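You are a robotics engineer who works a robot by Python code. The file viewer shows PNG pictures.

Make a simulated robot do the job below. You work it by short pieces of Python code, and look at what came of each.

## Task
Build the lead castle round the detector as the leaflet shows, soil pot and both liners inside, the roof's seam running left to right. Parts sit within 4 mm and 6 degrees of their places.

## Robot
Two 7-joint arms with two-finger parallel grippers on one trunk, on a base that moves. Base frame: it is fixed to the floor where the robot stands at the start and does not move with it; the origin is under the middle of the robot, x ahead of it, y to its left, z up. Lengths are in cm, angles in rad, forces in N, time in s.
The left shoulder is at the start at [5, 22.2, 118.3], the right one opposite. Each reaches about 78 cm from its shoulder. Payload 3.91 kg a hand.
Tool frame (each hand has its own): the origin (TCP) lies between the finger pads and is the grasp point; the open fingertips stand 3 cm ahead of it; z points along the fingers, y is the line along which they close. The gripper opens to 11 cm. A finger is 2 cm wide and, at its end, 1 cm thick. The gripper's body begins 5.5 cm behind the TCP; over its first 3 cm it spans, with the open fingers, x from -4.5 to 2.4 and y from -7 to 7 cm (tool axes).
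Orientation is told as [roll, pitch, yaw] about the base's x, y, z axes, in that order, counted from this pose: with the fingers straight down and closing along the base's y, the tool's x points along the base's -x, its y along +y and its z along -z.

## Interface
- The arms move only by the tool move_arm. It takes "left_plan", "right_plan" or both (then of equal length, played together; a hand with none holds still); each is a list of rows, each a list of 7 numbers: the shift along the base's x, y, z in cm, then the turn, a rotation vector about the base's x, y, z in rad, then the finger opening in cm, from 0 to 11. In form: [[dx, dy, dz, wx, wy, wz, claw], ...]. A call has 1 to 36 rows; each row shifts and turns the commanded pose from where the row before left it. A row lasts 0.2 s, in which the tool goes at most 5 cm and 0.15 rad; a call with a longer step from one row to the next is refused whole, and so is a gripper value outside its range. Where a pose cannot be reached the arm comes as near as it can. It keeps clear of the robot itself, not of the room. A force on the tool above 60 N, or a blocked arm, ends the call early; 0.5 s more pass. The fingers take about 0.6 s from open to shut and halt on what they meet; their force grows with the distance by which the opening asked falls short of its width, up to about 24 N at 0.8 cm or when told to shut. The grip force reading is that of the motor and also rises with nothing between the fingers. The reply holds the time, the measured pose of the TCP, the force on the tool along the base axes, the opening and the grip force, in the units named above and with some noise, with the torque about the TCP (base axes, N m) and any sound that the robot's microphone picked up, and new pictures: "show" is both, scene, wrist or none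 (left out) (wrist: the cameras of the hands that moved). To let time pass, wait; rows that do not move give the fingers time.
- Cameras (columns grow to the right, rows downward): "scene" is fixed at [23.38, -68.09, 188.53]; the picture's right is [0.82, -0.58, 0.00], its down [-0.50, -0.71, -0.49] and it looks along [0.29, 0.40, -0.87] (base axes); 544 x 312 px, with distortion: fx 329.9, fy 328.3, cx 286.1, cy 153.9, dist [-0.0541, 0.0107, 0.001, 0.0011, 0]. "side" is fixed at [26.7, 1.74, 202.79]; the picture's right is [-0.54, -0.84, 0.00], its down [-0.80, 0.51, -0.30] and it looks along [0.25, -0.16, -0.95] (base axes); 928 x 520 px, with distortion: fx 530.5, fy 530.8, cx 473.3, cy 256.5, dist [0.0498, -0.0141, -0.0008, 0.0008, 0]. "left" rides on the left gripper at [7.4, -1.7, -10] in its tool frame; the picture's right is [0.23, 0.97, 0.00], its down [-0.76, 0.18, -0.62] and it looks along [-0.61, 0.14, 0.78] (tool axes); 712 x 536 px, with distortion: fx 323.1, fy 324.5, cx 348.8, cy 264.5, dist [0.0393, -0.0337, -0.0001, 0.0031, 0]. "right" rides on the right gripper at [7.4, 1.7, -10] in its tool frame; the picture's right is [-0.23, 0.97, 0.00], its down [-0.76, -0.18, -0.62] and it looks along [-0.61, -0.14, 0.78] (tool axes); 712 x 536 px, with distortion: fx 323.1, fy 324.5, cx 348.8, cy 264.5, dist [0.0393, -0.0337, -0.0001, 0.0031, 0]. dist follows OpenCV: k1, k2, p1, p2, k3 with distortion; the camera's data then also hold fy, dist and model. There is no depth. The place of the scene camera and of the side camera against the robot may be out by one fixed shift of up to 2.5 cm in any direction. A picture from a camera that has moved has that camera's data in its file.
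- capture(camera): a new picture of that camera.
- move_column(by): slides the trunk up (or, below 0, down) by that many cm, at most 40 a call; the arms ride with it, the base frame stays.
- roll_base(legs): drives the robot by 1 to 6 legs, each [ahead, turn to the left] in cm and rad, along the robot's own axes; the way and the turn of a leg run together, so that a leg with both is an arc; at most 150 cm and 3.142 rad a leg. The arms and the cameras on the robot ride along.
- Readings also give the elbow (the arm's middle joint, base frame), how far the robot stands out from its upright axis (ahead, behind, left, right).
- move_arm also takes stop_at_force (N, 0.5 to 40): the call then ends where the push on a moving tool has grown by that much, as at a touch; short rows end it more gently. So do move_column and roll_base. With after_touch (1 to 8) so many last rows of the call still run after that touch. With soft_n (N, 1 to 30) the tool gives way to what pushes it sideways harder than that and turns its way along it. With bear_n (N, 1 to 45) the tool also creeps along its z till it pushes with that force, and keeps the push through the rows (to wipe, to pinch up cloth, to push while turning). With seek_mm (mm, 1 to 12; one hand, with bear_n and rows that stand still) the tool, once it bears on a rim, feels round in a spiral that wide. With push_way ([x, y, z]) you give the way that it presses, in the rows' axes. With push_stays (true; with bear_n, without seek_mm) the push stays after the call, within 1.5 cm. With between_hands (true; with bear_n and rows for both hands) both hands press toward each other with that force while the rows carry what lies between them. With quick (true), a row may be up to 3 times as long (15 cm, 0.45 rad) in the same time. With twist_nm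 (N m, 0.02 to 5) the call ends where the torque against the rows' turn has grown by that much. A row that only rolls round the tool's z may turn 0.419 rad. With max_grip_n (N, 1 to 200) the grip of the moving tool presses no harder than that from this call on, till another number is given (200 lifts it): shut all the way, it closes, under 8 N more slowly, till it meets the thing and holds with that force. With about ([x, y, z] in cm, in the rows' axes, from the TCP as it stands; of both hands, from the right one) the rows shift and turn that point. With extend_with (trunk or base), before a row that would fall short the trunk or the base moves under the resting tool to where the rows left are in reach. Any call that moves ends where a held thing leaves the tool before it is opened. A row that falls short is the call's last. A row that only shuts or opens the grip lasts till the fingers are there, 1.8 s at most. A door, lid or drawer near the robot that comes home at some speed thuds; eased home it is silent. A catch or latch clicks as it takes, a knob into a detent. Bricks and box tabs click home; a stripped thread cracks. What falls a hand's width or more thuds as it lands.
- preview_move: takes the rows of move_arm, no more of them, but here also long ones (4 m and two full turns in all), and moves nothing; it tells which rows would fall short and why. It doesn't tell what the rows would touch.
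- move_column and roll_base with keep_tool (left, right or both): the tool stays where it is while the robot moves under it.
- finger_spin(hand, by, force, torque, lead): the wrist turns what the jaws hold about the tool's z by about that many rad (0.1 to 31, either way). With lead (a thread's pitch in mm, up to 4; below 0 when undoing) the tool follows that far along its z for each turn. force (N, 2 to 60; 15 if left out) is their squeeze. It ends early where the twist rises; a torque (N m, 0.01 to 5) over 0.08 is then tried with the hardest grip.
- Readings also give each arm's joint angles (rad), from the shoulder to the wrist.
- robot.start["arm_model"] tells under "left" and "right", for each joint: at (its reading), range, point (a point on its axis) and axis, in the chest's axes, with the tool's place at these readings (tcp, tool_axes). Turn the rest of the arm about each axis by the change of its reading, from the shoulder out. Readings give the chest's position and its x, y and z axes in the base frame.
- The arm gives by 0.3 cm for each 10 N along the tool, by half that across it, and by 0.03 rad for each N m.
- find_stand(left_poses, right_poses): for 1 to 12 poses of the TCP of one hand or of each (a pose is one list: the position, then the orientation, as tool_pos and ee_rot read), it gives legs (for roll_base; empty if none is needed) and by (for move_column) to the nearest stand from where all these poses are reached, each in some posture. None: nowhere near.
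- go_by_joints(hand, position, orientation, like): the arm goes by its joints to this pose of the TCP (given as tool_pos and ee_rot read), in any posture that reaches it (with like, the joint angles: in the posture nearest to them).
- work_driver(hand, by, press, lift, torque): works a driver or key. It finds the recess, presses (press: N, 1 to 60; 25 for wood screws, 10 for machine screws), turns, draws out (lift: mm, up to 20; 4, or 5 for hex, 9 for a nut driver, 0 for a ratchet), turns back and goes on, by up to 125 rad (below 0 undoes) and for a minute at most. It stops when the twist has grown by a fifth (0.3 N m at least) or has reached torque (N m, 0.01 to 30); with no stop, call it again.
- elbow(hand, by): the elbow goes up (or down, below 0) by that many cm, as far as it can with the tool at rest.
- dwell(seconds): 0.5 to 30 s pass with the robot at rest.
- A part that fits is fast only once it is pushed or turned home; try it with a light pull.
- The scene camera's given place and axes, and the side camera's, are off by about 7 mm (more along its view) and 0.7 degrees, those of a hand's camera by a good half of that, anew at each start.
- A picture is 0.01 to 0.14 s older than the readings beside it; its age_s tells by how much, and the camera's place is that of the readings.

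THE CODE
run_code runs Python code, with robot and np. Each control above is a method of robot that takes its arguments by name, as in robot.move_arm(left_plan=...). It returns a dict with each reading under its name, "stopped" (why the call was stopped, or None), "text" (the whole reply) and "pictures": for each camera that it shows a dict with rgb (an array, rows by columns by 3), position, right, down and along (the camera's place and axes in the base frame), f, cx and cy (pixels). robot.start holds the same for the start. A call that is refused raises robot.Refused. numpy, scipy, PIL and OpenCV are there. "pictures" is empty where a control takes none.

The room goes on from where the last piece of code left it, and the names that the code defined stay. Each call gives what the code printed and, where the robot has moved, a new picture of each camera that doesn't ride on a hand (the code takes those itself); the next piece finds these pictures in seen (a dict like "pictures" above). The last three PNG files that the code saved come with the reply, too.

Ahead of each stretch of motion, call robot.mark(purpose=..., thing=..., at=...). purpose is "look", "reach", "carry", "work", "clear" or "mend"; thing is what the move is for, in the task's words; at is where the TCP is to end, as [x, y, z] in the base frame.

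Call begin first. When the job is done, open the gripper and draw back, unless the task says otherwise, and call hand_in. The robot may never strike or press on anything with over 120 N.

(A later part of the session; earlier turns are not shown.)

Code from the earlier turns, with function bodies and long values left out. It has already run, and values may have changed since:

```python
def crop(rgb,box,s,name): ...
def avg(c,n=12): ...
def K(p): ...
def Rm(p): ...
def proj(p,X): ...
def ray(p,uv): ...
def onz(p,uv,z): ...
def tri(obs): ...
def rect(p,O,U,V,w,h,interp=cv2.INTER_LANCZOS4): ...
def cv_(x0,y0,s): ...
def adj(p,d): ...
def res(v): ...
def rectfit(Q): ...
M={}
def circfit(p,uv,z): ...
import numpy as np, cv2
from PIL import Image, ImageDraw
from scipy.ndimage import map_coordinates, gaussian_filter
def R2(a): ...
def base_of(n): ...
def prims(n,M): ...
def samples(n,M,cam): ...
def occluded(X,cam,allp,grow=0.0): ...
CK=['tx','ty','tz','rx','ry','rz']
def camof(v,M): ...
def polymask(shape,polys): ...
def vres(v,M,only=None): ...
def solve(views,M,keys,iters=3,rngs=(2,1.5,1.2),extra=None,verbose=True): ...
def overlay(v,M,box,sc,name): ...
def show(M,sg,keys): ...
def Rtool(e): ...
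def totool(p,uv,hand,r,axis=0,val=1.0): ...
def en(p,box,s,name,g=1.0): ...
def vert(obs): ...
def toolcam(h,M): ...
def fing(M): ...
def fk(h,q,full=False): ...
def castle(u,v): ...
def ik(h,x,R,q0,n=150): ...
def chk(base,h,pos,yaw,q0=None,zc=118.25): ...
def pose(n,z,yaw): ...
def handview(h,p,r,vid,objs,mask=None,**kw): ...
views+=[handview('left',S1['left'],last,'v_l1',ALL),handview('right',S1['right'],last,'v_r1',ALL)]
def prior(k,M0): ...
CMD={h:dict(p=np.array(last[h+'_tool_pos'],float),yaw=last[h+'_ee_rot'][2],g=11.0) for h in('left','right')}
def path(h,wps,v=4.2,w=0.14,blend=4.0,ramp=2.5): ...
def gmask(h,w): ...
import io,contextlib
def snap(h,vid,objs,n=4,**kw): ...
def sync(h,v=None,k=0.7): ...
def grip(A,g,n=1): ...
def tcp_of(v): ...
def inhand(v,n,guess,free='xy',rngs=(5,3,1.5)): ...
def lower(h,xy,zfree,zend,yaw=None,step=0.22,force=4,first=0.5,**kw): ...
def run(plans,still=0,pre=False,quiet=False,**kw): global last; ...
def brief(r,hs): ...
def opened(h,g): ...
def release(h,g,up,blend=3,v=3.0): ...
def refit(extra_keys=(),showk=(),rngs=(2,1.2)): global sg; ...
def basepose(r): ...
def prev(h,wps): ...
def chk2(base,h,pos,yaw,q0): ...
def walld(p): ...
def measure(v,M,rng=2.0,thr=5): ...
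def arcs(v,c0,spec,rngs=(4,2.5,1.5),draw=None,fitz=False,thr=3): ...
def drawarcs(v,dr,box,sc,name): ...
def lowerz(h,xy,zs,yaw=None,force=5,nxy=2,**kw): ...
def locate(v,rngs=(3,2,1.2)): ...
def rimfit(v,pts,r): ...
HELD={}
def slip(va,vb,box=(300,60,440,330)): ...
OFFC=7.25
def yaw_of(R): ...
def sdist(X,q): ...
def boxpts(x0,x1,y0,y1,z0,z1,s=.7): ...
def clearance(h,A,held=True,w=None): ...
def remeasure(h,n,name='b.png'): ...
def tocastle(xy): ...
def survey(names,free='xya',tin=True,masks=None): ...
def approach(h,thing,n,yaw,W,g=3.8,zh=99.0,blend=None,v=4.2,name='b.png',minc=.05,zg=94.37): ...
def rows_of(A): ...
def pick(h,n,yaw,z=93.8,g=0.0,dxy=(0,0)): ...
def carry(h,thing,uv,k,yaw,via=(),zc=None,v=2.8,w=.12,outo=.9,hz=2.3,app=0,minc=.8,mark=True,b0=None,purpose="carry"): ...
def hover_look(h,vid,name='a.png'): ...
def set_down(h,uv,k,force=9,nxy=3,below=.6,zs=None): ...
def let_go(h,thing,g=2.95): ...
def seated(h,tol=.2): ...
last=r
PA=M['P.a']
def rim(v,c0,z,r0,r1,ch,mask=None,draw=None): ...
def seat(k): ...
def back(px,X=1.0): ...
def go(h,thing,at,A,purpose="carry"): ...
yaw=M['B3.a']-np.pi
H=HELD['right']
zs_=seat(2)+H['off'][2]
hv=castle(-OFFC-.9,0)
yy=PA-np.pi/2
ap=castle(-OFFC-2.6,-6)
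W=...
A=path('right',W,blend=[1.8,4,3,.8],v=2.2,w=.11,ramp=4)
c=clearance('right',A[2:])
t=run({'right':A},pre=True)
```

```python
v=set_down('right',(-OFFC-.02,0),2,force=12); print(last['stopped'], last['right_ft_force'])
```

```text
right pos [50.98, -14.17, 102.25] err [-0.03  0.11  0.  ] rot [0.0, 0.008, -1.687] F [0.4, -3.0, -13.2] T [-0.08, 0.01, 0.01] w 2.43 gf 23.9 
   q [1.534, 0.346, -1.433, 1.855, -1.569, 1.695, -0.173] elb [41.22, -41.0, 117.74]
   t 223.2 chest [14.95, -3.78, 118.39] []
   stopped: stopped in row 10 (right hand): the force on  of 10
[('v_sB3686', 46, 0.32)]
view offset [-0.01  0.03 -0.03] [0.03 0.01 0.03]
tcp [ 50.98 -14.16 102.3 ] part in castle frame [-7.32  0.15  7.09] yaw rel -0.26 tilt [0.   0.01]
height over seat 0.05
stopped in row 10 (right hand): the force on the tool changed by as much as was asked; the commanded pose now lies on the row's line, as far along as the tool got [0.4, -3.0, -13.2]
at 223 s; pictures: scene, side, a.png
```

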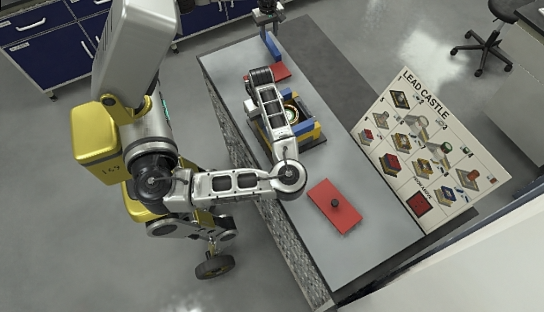

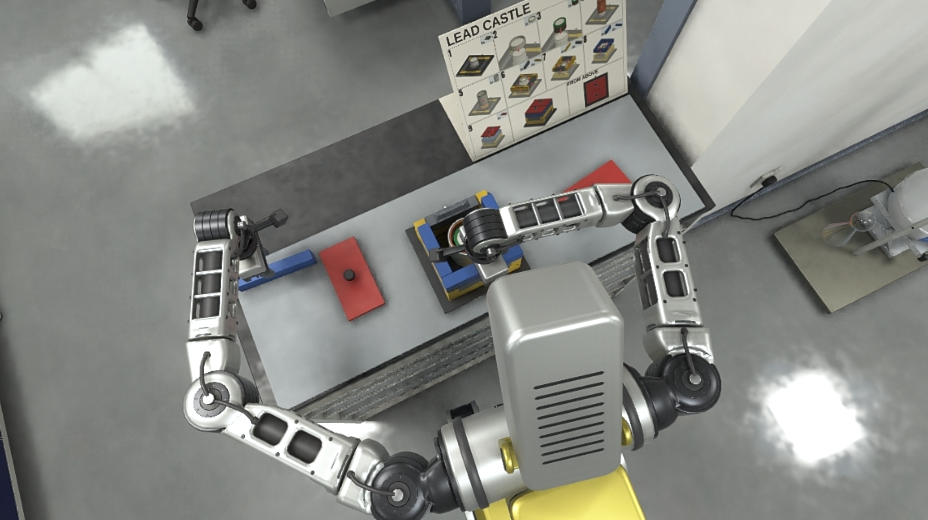

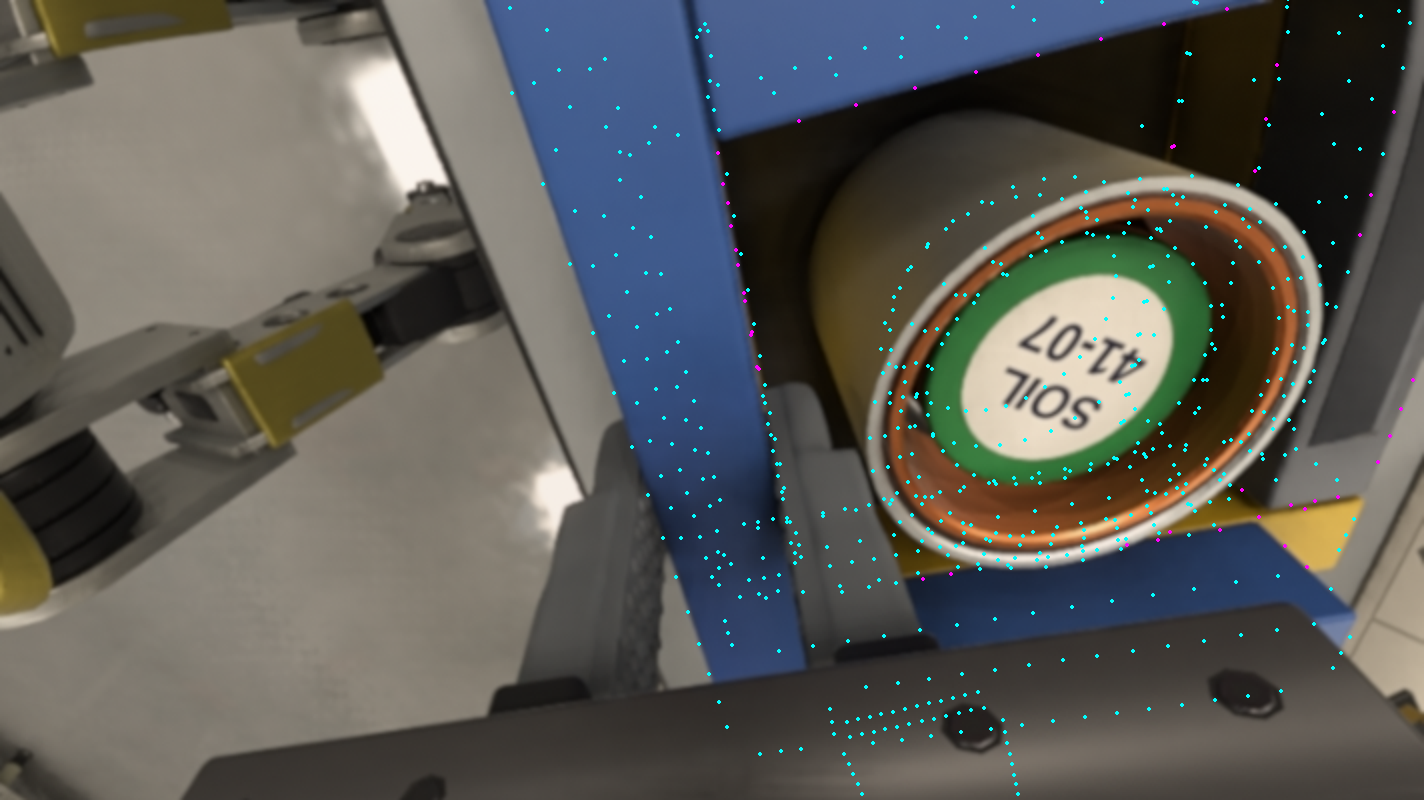

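```python
def edge_strip(v,n,side,zs=np.arange(89.2,92.2,.04),name=None):
    """picture of the vertical plane through one long edge of plate n"""
    a=M[n+'.a']; ex=np.array([np.cos(a),np.sin(a)]); ey=np.array([-ex[1],ex[0]]); c=np.array([M[n+'.x'],M[n+'.y']])+side*4.2*ey
    s=np.arange(-9.5,9.5,.02); X=np.stack(np.broadcast_arrays(c[0]+s[None]*ex[0],c[1]+s[None]*ex[1],zs[::-1,None]),-1).reshape(-1,3)
    p=camof(v,M); uv=proj(p,X); img=v['p'].get('f32',v['p']['rgb'].astype(np.float32))
    I=np.stack([map_coordinates(img[...,ch],[uv[:,1],uv[:,0]],order=3) for ch in range(3)],-1).reshape(len(zs),len(s),3)
    I[((X-p['position'])@p['along']<.3*np.linalg.norm(X-p['position'],axis=1)).reshape(len(zs),len(s))]=0
    return np.clip(I,0,255), (p['position'][:2]-c)@ey*side, p['position'][2]-90.4
allv={u['id']:u for u in views}
for h in HELD:
    for k in('vg','v','vs'):
        if k in HELD[h]: allv[HELD[h][k]['id']]=HELD[h][k]
for k,x in list(globals().items()):
    if isinstance(x,dict) and 'cam' in x and 'p' in x and 'id' in x: allv[x['id']]=x
for n in('R2','R1'):
    for side in(1,-1):
        L=[]
        for i,u in allv.items():
            a=M[n+'.a']; ey=np.array([-np.sin(a),np.cos(a)]); c=np.array([M[n+'.x'],M[n+'.y']])+side*4.2*ey; p=camof(u,M)
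            X=np.array([[*(c+t*np.array([np.cos(a),np.sin(a)])),90.4] for t in(-7,-5,0,5,7)]); uv=proj(p,X); d=X-p['position']; Hh,Ww=u['p']['rgb'].shape[:2]
            ok=(d@p['along']>.4*np.linalg.norm(d,axis=1))&(uv[:,0]>0)&(uv[:,0]<Ww)&(uv[:,1]>0)&(uv[:,1]<Hh)
            if ok.any() and u.get('mask') is not None: ii=np.clip(uv.round().astype(int),0,[Ww-1,Hh-1]); ok&=~u['mask'][ii[:,1],ii[:,0]]
            px=np.linalg.norm(proj(p,X[2:3]-[0,0,.4])-proj(p,X[2:3]))
            lat=(p['position'][:2]-c)@ey*side
            if ok.sum()>=2 and lat>0: L.append((i,int(ok.sum()),round(float(lat),1),round(float(px),1)))
        print(n,side,'normal',(side*ey).round(2),L)
```

```text
R2 1 normal [1.   0.04] [('v_r2', 4, 2.6, 1.2), ('v_r6', 5, 8.3, 3.7), ('v_aY2', 3, 10.0, 5.9), ('v_aY3', 5, 6.5, 4.2), ('v_aG3', 3, 12.1, 3.6), ('v_aY4', 3, 1.9, 5.2), ('v_tmp', 3, 10.3, 7.3)]
R2 -1 normal [-1.   -0.04] [('v_side', 5, 21.6, 0.8), ('v_scene', 5, 28.4, 0.4), ('v_r0', 3, 24.3, 1.5), ('v_l1', 2, 1.6, 2.7), ('v_r1', 5, 16.7, 1.3), ('s_side1', 5, 21.6, 0.8), ('s_side2', 5, 21.6, 0.8), ('s_scene2', 5, 28.4, 0.4), ('v_aB3', 2, 2.2, 2.9), ('v_gB3670', 4, 2.1, 4.5), ('s_a', 5, 21.6, 0.8), ('s_b', 5, 28.4, 0.4)]
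R1 1 normal [0.1 1. ] [('v_l11', 5, 5.7, 2.1), ('v_aB1', 2, 1.8, 4.6)]
R1 -1 normal [-0.1 -1. ] [('v_side', 5, 6.2, 0.6), ('v_scene', 5, 76.6, 0.7), ('v_l0', 5, 5.7, 1.6), ('v_r0', 2, 37.0, 2.1), ('v_l1', 5, 15.5, 1.5), ('s_side1', 5, 6.2, 0.6), ('v_l4', 2, 26.8, 3.2), ('v_l6', 5, 12.0, 2.9), ('s_side2', 5, 6.2, 0.6), ('s_scene2', 5, 76.6, 0.7), ('v_aY1', 4, 15.4, 3.1), ('v_Y1drop', 4, 14.0, 3.1), ('v_aY1b', 3, 15.5, 3.7), ('v_aB4', 2, 67.3, 61.5), ('v_sB2622', 5, 15.9, 3.2), ('v_lY1', 3, 15.9, 4.7), ('v_l15', 2, 25.3, 3.7), ('s_a', 5, 6.2, 0.6), ('s_b', 5, 76.6, 0.7), ('v_oY1', 4, 15.6, 4.1), ('v_sY1578', 4, 15.8, 4.1)]
at 223 s; pictures: none, as the robot has not moved
```

```python
rows=[]
for n,side,i in [('R2',-1,'v_r1'),('R2',-1,'v_gB3670'),('R2',-1,'v_r0'),('R2',-1,'s_side2'),('R2',1,'v_r6'),('R1',1,'v_l11'),('R1',-1,'v_l6'),('R1',-1,'v_l0')]:
    I,lat,hz=edge_strip(allv[i],n,side,zs=np.arange(88.6,92.6,.035)); I=(I/255)**.7*255
    im=Image.fromarray(I.astype(np.uint8)); d=ImageDraw.Draw(im); d.text((5,3),f'{n} {side} {i}',fill=(255,255,0))
    for z in(90,90.4,91.36): yy_=(92.6-z)/.035; d.line([0,yy_,20,yy_],fill=(0,255,0)); d.line([930,yy_,950,yy_],fill=(0,255,0))
    rows.append(np.array(im)); rows.append(np.zeros((4,im.width,3),np.uint8))
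im=Image.fromarray(np.vstack(rows)); im.resize((int(im.width*1.4),int(im.height*1.4))).save('a.png')
```

```text
at 223 s; pictures: a.png
```

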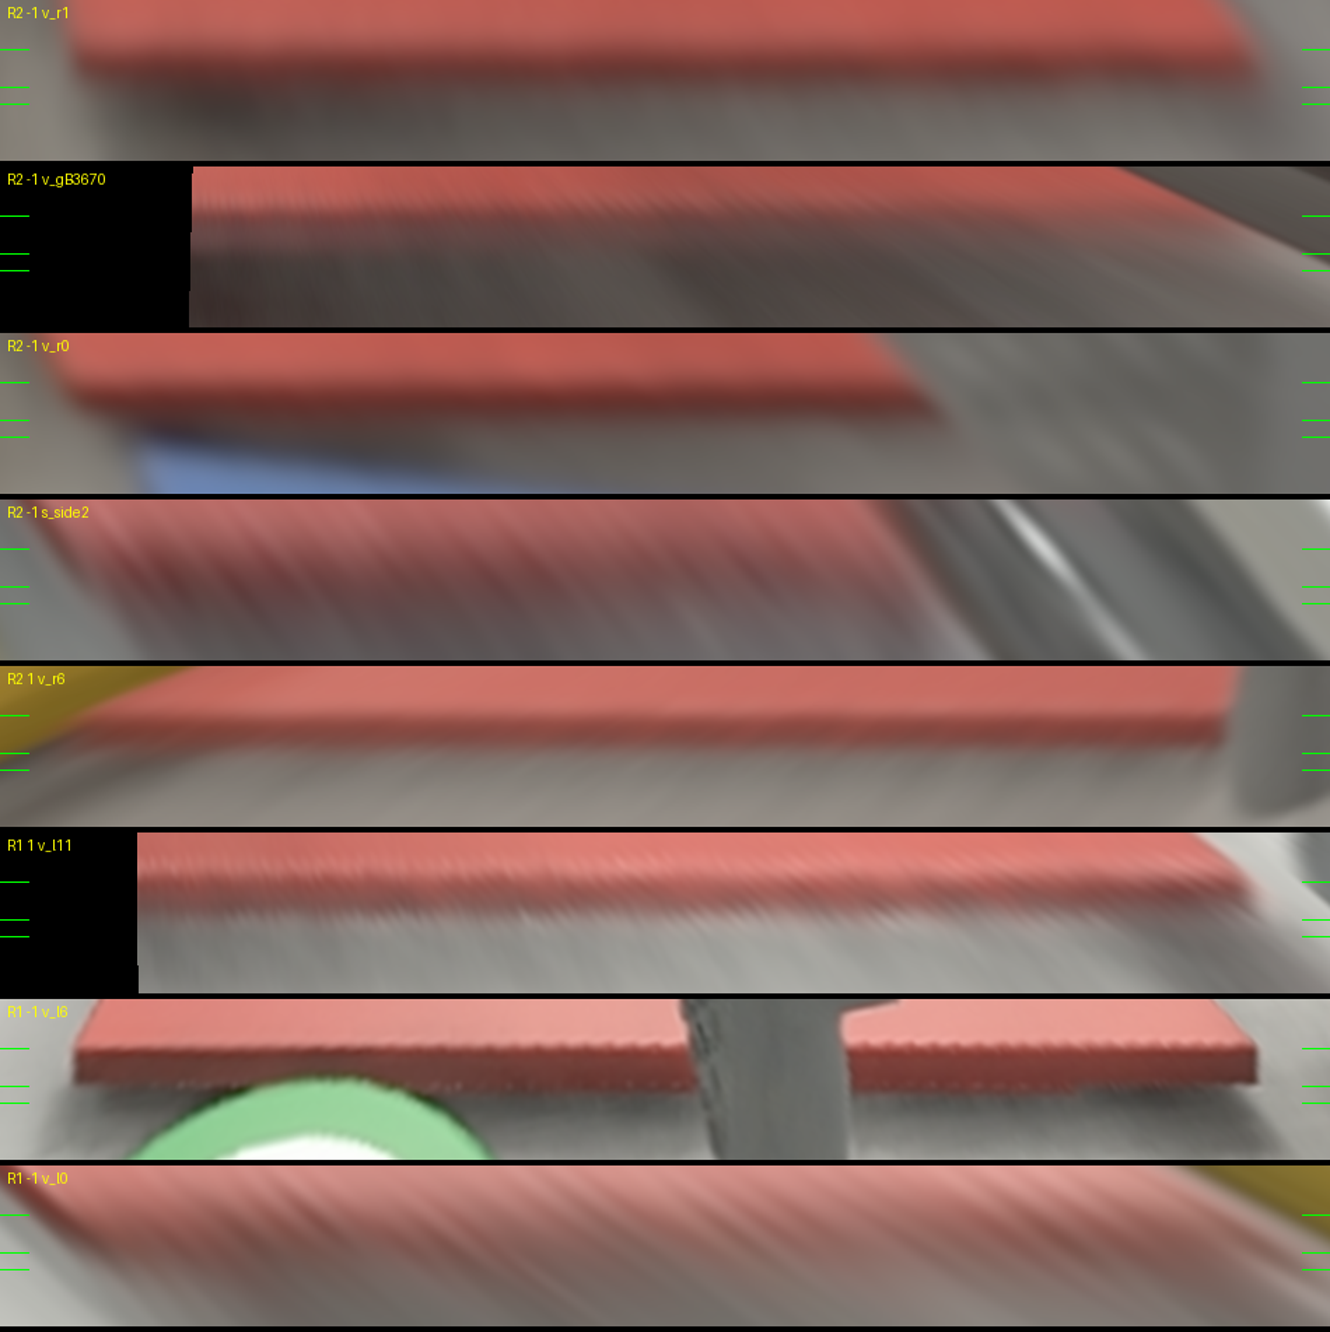

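```python
rows=[]
for n,side,i in [('R1',-1,'v_l6'),('R1',-1,'v_aY1b'),('R1',-1,'v_sY1578'),('R1',-1,'v_Y1drop'),('R1',-1,'v_l4'),('R1',-1,'v_l15'),('R1',-1,'v_l1'),('R2',1,'v_tmp'),('R2',1,'v_aG3'),('R2',1,'v_aY2'),('R2',-1,'v_r1')]:
    I,lat,hz=edge_strip(allv[i],n,side,zs=np.arange(89.4,91.8,.03)); I=(I/255)**.7*255
    im=Image.fromarray(I.astype(np.uint8)); d=ImageDraw.Draw(im); d.text((5,3),f'{n} {side} {i} lat {lat:.1f} h {hz:.1f}',fill=(255,255,0))
    for z in(90,90.4,91.36): yy_=(91.8-z)/.03; d.line([0,yy_,20,yy_],fill=(0,255,0)); d.line([930,yy_,950,yy_],fill=(0,255,0))
    rows.append(np.array(im)); rows.append(np.zeros((4,im.width,3),np.uint8))
im=Image.fromarray(np.vstack(rows)); im.resize((int(im.width*1.5),int(im.height*1.5))).save('a.png')
def crop_on(v,n,name,sc,pad=12,g=.7):
    p=camof(v,M); a=M[n+'.a']; ex=np.array([np.cos(a),np.sin(a),0]); ey=np.array([-ex[1],ex[0],0]); c=np.array([M[n+'.x'],M[n+'.y'],91])
    uv=proj(p,np.array([c+s*8.5*ex+t*4.2*ey for s in(-1,1) for t in(-1,1)])); Hh,Ww=v['p']['rgb'].shape[:2]
    b=np.clip(np.r_[uv.min(0)-pad,uv.max(0)+pad],0,[Ww,Hh,Ww,Hh]).astype(int); en(v['p'],tuple(b),sc,name,g); print(b)
crop_on(allv['v_l6'],'R1','b.png',5); crop_on(allv['v_r1'],'R2','c.png',8)
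```

```text
[136 173 407 321]
[275 148 429 267]
at 223 s; pictures: a.png, b.png, c.png
```

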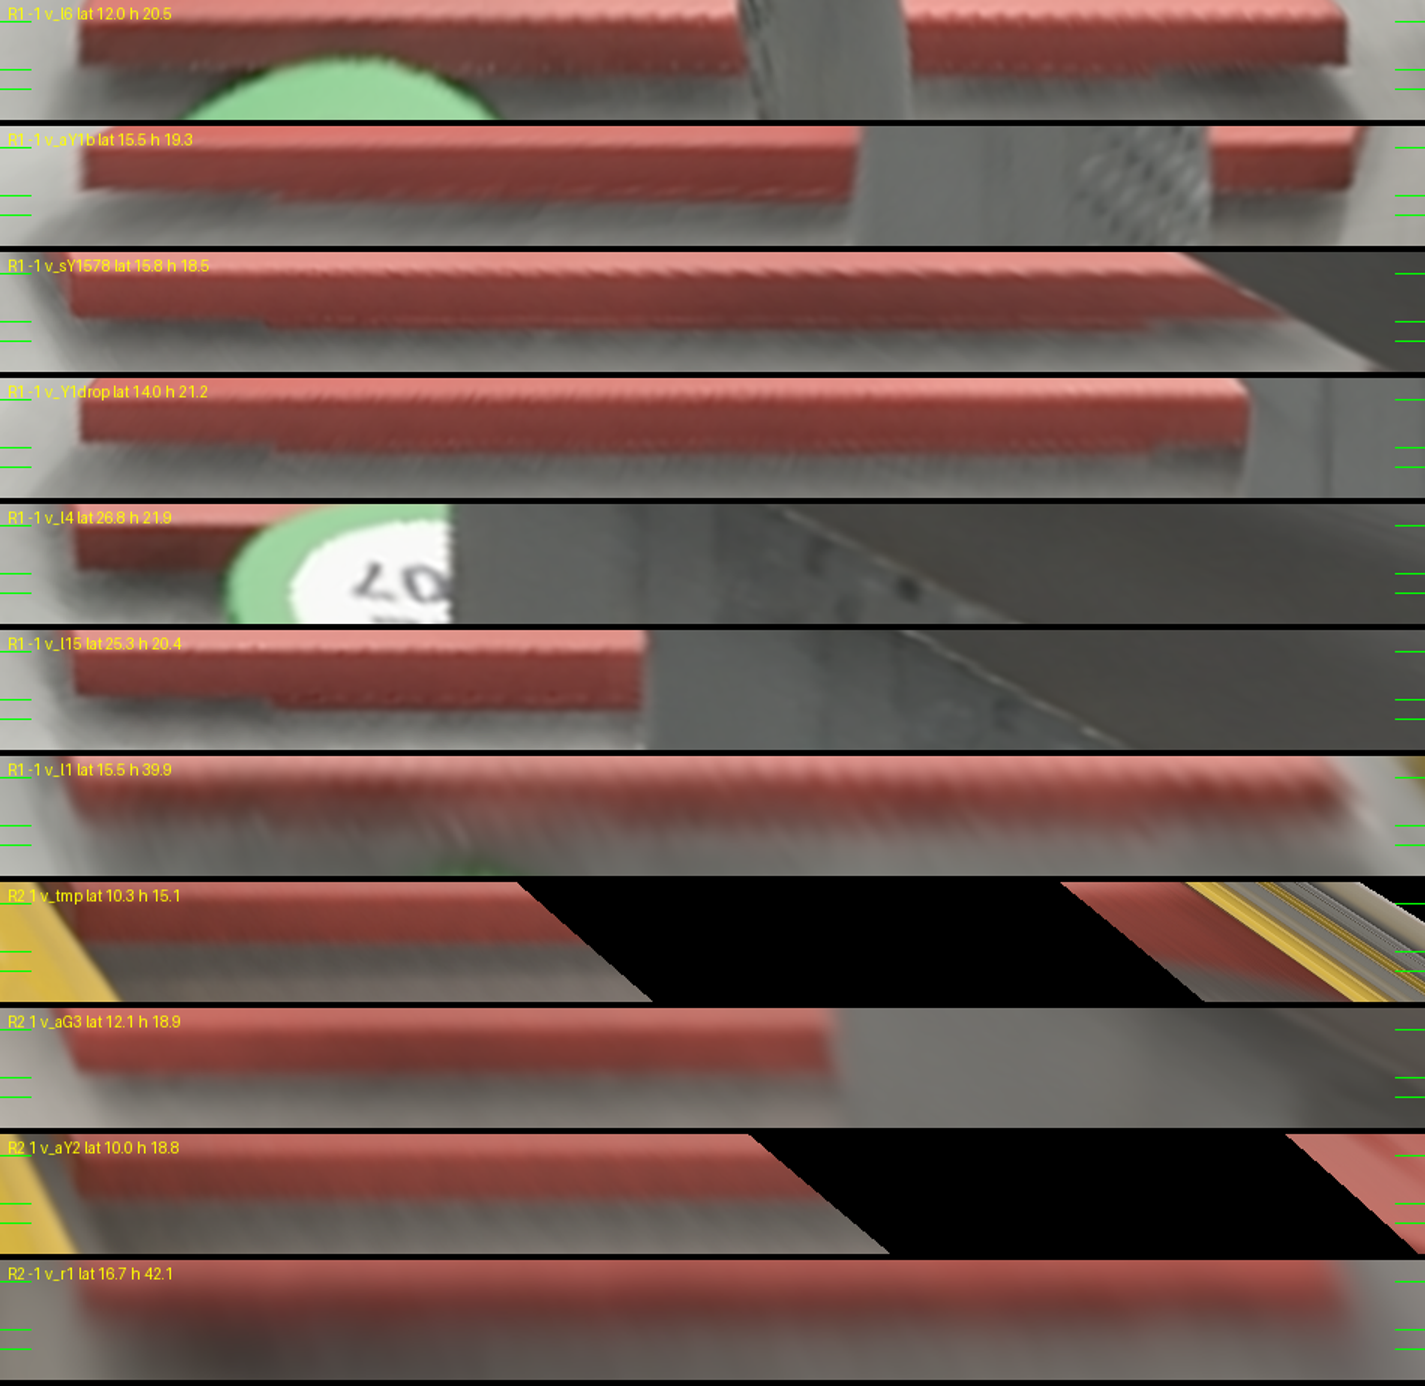

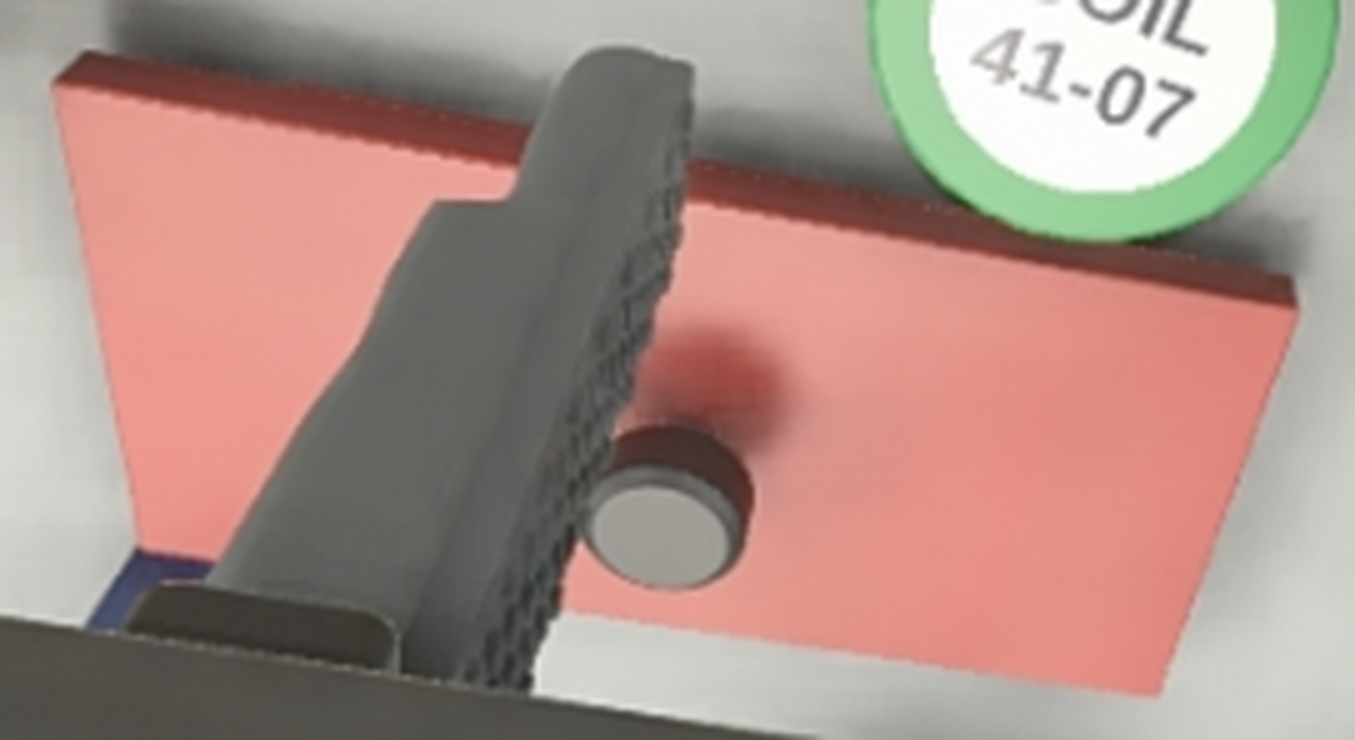

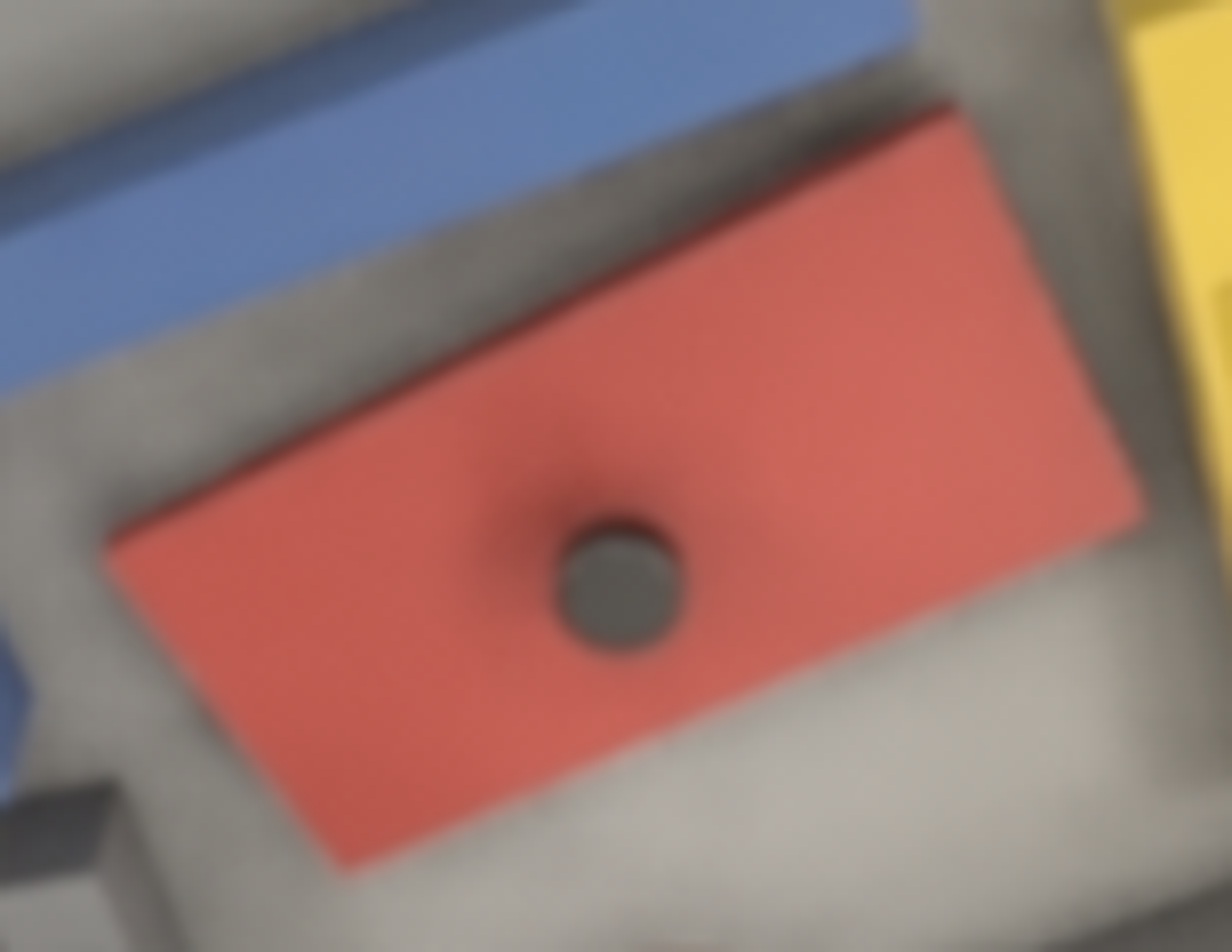

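```python
seated('right'); out=let_go('right','long blue brick',g=2.95); M['B3@c.z']+=.08
c=CMD['right']['p']; print(np.degrees(M['R2.a']))
v=approach('right','roof plate','R2',M['R2.a'],[(c[0],c[1],c[2]+4.4),(52,-27,106.2)],g=4.0,zh=99.5,blend=[1.0,6],zg=94.6,minc=.03)
us,uc,M2=survey(['B2@c','B4@c','B3@c'])
```

```text
opened to 2.94 F [0.3, -0.4, -0.6]
-87.51838395725758
clearance [('fing', 'B3@c', 0.18, 0.0), ('fing', 'tin@c', 0.8, 0.0), ('fing', 'G3@c', 1.06, 0.0), ('fing', 'cu@c', 1.35, 0.0), ('fing', 'B4@c', 1.45, 4.2), ('fing', 'pot@c', 2.22, 0.0), ('fing', 'dish@c', 3.01, 0.0)]
11 rows: every row is in reach
right pos [54.51, -46.4, 99.5] err [0.08 0.15 0.  ] rot [0.001, 0.008, -1.53] F [0.3, 1.1, 0.1] T [0.03, 0.02, 0.01] w 4.01 gf 0.0 
   q [1.47, 0.998, -1.429, 1.56, -1.62, 1.623, -1.283] elb [26.47, -53.85, 116.89]
   t 227.3 chest [14.95, -3.84, 118.67] []
R2.x 54.43±0.00; R2.y -46.55±0.01; R2.a -87.52±0.06; v_aR2.tx 0.05±0.03; v_aR2.ty 0.03±0.03; v_aR2.tz 0.08±0.03; v_aR2.rx -0.01±0.07; v_aR2.ry -0.02±0.07; v_aR2.rz 0.01±0.07
moved by [0. 0. 0.]
[('s_a', 68, 0.19), ('s_b', 119, 0.09)]
B2@c off its place [-0.05  0.01] dz 0.0 yaw 0.06 ± 0.09 0.04
B4@c off its place [ 0.02 -0.01] dz 0.0 yaw -0.13 ± 0.09 0.04
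B3@c off its place [0.01 0.1 ] dz 0.0 yaw -0.33 ± 0.05 0.07
grey liner off the axis [-0.03 -0.19] r 3.94
pot off the axis [ 0.14 -0.03]
at 227 s; pictures: scene, side, b.png
```

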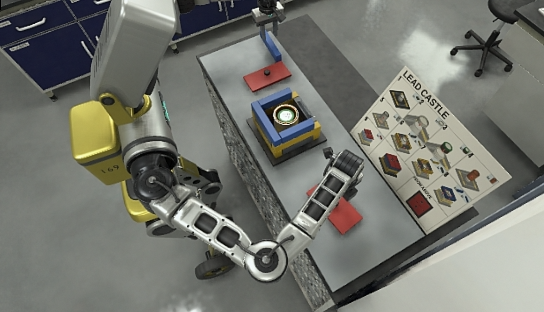

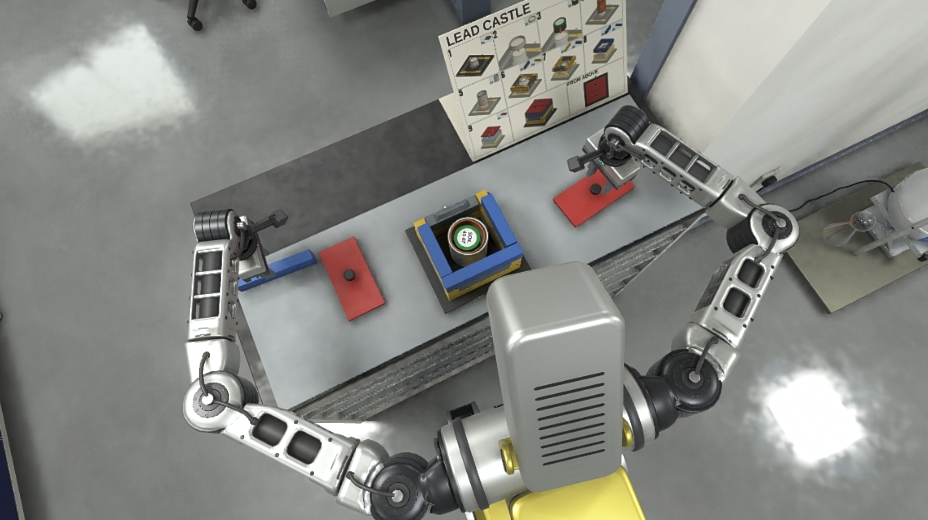

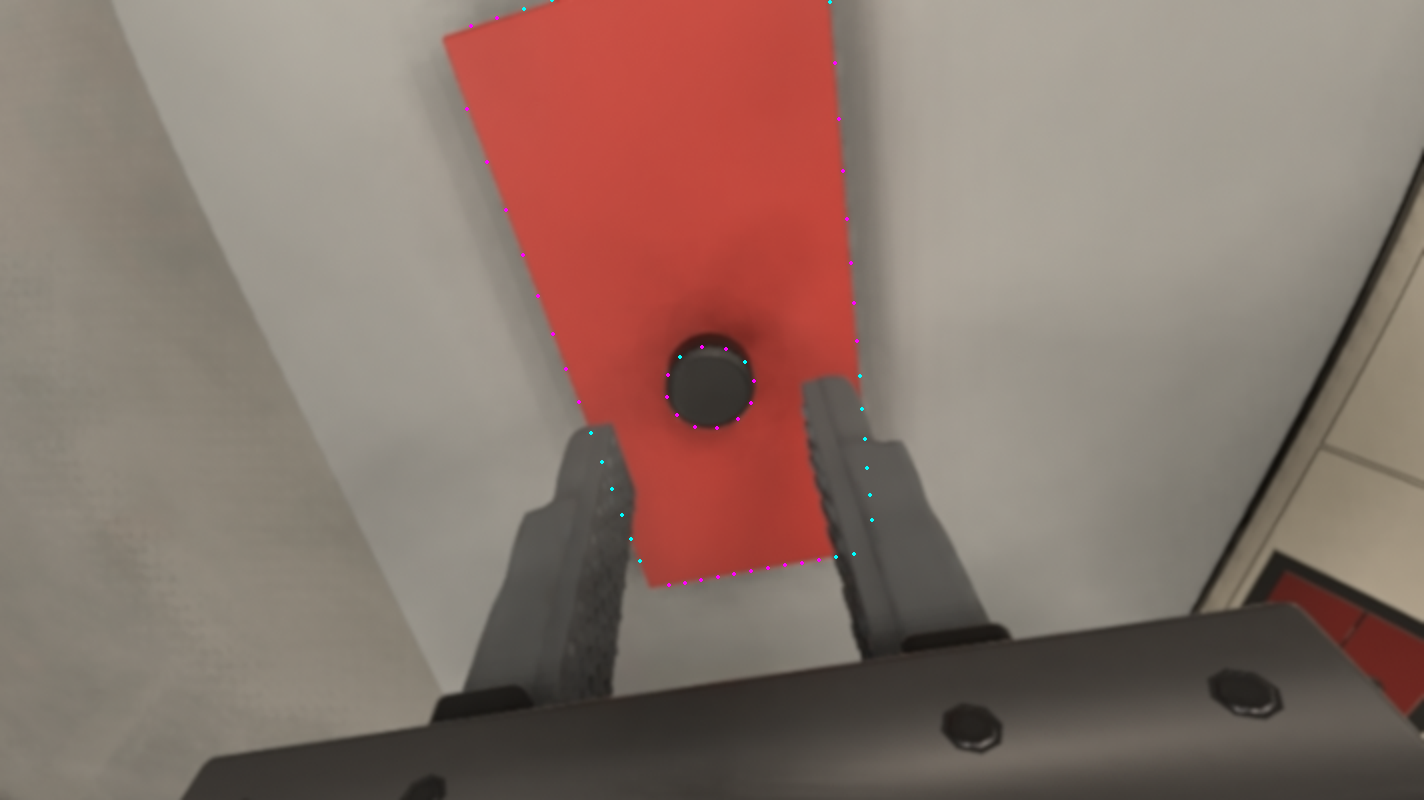

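```python
views[:]=[u for u in views if u['id']!='v_aB1']
with contextlib.redirect_stdout(io.StringIO()): v_=remeasure('left','B1')
ks=[v_['id']+'.'+k for k in CK]; solve([v_],M,ks,rngs=(4,2,1.2)); p,R=tcp_of(v_); print(p,last['left_tool_pos']); CMD['left']['p']=p.copy()
robot.mark(purpose="reach",thing="long blue brick",at=[M['B1.x'],M['B1.y'],93.7])
vg=pick('left','B1',M['B1.a'],z=93.7)
H=HELD['left']; zs_=seat(2)+H['off'][2]; hv=castle(OFFC+.9,0); ap=castle(OFFC+2.6,6); yy=PA+np.pi/2
W=[(None,None,97.6),(73,7,100.5),(ap[0]+1.2,ap[1]+5,zs_+2.8,yy),(hv[0],hv[1],zs_+2.8,yy),(hv[0],hv[1],zs_+2.2,yy)]
A=path('left',W,blend=[1.8,4,4,.8],v=2.2,w=.11,ramp=4); c=clearance('left',A[2:]); t=run({'left':A},pre=True); print(A.round(2))
```

```text
[('v_aB1', 17, 0.21)]
[76.67 22.59 99.12] [76.54, 22.59, 99.04]
clearance [('fing', 'B1', 0.71, 2.1), ('body', 'B1', 5.84, 4.0), ('fing', 'R1', 8.79, 3.4)]
left pos [76.52, 22.27, 93.57] err [-0.16 -0.2  -0.13] rot [-0.003, -0.004, 1.397] F [0.0, 0.8, -0.1] T [0.03, 0.15, -0.03] w 2.43 gf 24.2 
   q [1.517, 0.86, -1.696, 1.082, -1.529, 1.405, -1.297] elb [50.02, 32.83, 117.42]
   t 229.4 chest [14.96, -3.84, 118.67] []
[('v_gB1702', 0, None)]
view offset [0. 0. 0.] [0. 0. 0.]
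offset in tool [-0.16 -0.08  3.68]
clearance [('part', 'B4@c', 1.08, 22.0), ('part', 'B2@c', 1.08, 22.0), ('fing', 'B2@c', 1.13, 17.9), ('part', 'R1', 1.22, 0.0), ('part', 'G2@c', 1.66, 22.0), ('part', 'Y1@c', 1.69, 12.1), ('fing', 'tin@c', 2.04, 22.0)]
24 rows: every row is in reach
[[ 76.6   22.36  93.68   1.39   0.  ]
 [ 76.6   22.36  94.11   1.39   0.  ]
 [ 76.6   22.36  95.08   1.39   0.  ]
 [ 76.57  22.25  96.57   1.39   0.  ]
 [ 76.24  20.85  97.87   1.39   0.  ]
 [ 75.76  18.79  98.27   1.39   0.  ]
 [ 75.28  16.73  98.66   1.39   0.  ]
 [ 74.8   14.67  99.05   1.39   0.  ]
 [ 74.31  12.61  99.44   1.39   0.  ]
 [ 73.83  10.55  99.83   1.39   0.  ]
 [ 73.34   8.5  100.27   1.4    0.  ]
 [ 72.85   6.47 100.8    1.4    0.  ]
 [ 72.35   4.47 101.41   1.41   0.  ]
 [ 71.85   2.49 102.09   1.42   0.  ]
 [ 71.35   0.52 102.79   1.43   0.  ]
 [ 70.85  -1.45 103.48   1.44   0.  ]
 [ 70.32  -3.45 104.09   1.45   0.  ]
 [ 69.74  -5.47 104.52   1.46   0.  ]
 [ 69.11  -7.52 104.75   1.46   0.  ]
 [ 68.45  -9.56 104.8    1.46   0.  ]
 [ 67.77 -11.61 104.8    1.46   0.  ]
 [ 67.13 -13.55 104.8    1.46   0.  ]
 [ 66.66 -14.98 104.8    1.46   0.  ]
 [ 66.37 -15.85 104.61   1.46   0.  ]
 [ 66.34 -15.95 104.2    1.46   0.  ]]
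at 229 s; pictures: scene, side, b.png
```

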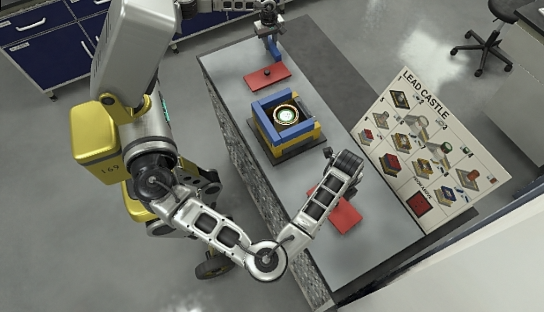

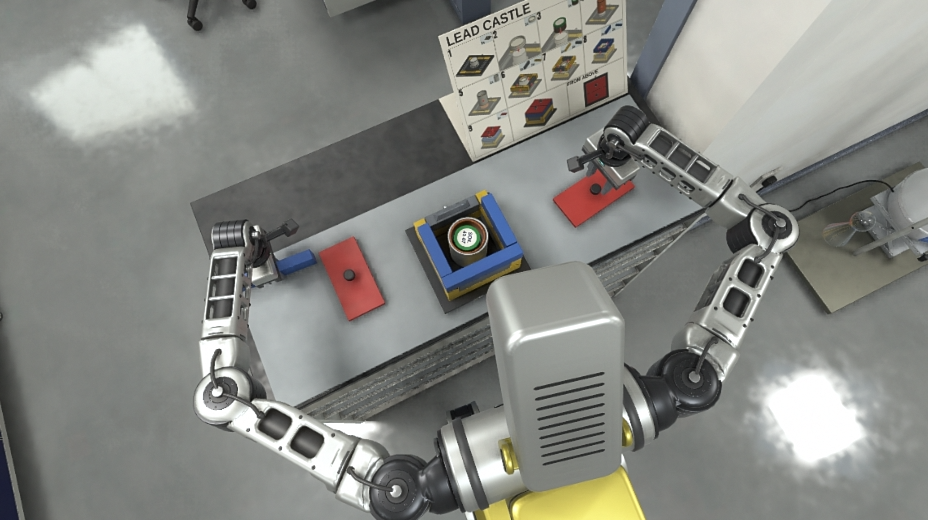

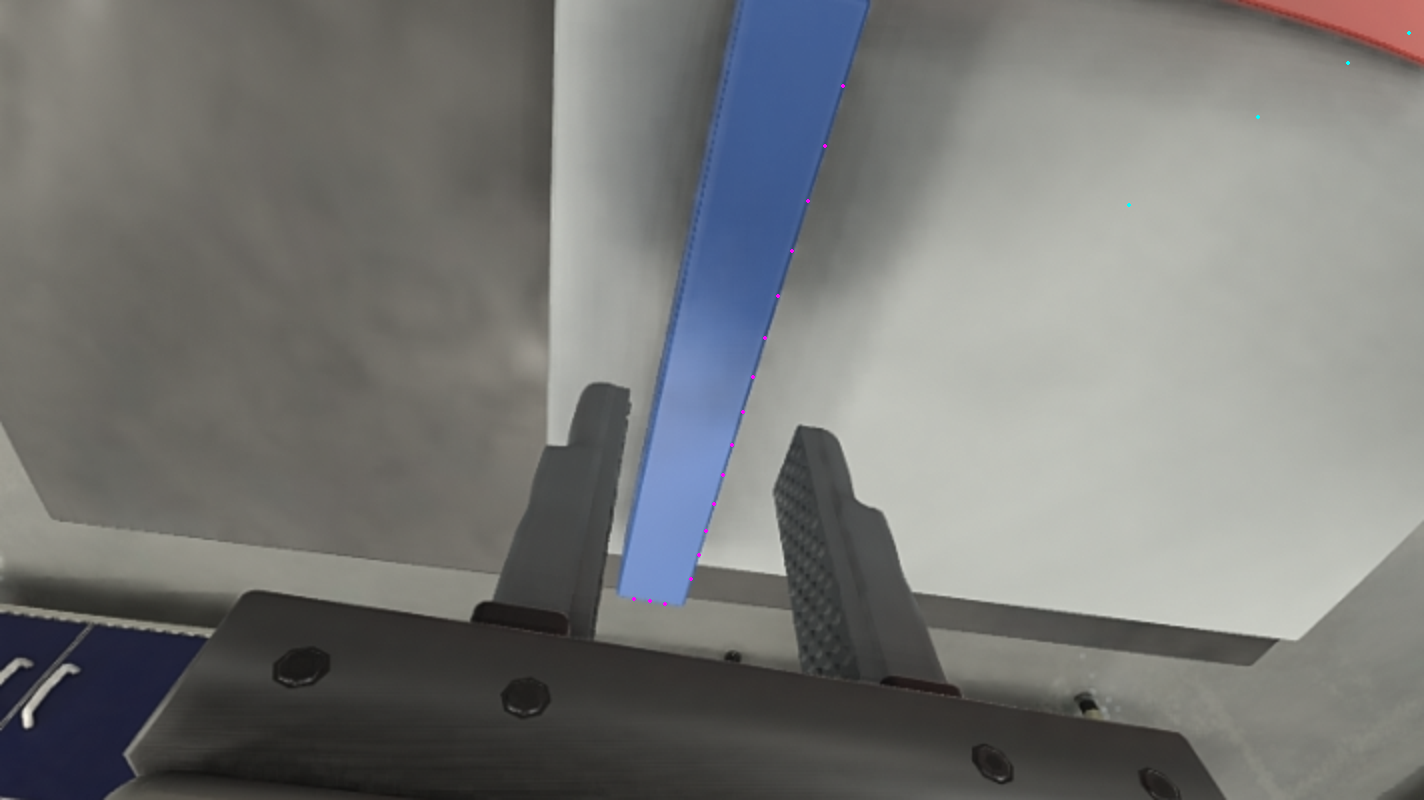

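```python
v=go('left','long blue brick',[*castle(OFFC,0),zs_],A)
en(v['p'],(330,0,500,60),6,'c.png')
n='B1@h'; p=camof(v,M); a=M[n+'.a']; ex=np.array([np.cos(a),np.sin(a),0]); ey=np.array([-ex[1],ex[0],0]); c=np.array([M[n+'.x'],M[n+'.y'],M[n+'.z']+3.42])
print([proj(p,np.array([c-L*ex-1.22*ey,c-L*ex+1.22*ey])).round(1) for L in(8.3,8.5)])
```

```text
left pos [66.3, -15.83, 104.26] err [-0.04  0.12  0.06] rot [-0.005, -0.005, 1.455] F [0.2, -0.5, -15.5] T [-0.07, -0.02, -0.01] w 2.43 gf 23.9 
   q [1.696, 0.07, -1.611, 1.035, -1.456, 1.609, -0.492] elb [53.87, 10.17, 122.18]
   t 235.3 chest [15.04, -3.84, 118.41] []
[('v_hB1708', 89, 0.4)]
view offset [-0.   -0.07 -0.02] [-0.01 -0.    0.05]
tcp [ 66.36 -15.87 104.32] part in castle frame [8.2  0.26 9.36] yaw rel -0.19 tilt [0.   0.01]
[array([[382.7,  -4.3],
       [472.6,  23.3]]), array([[385.1, -14.4],
       [476.2,  14. ]])]
at 235 s; pictures: scene, side, a.png, b.png, c.png
```

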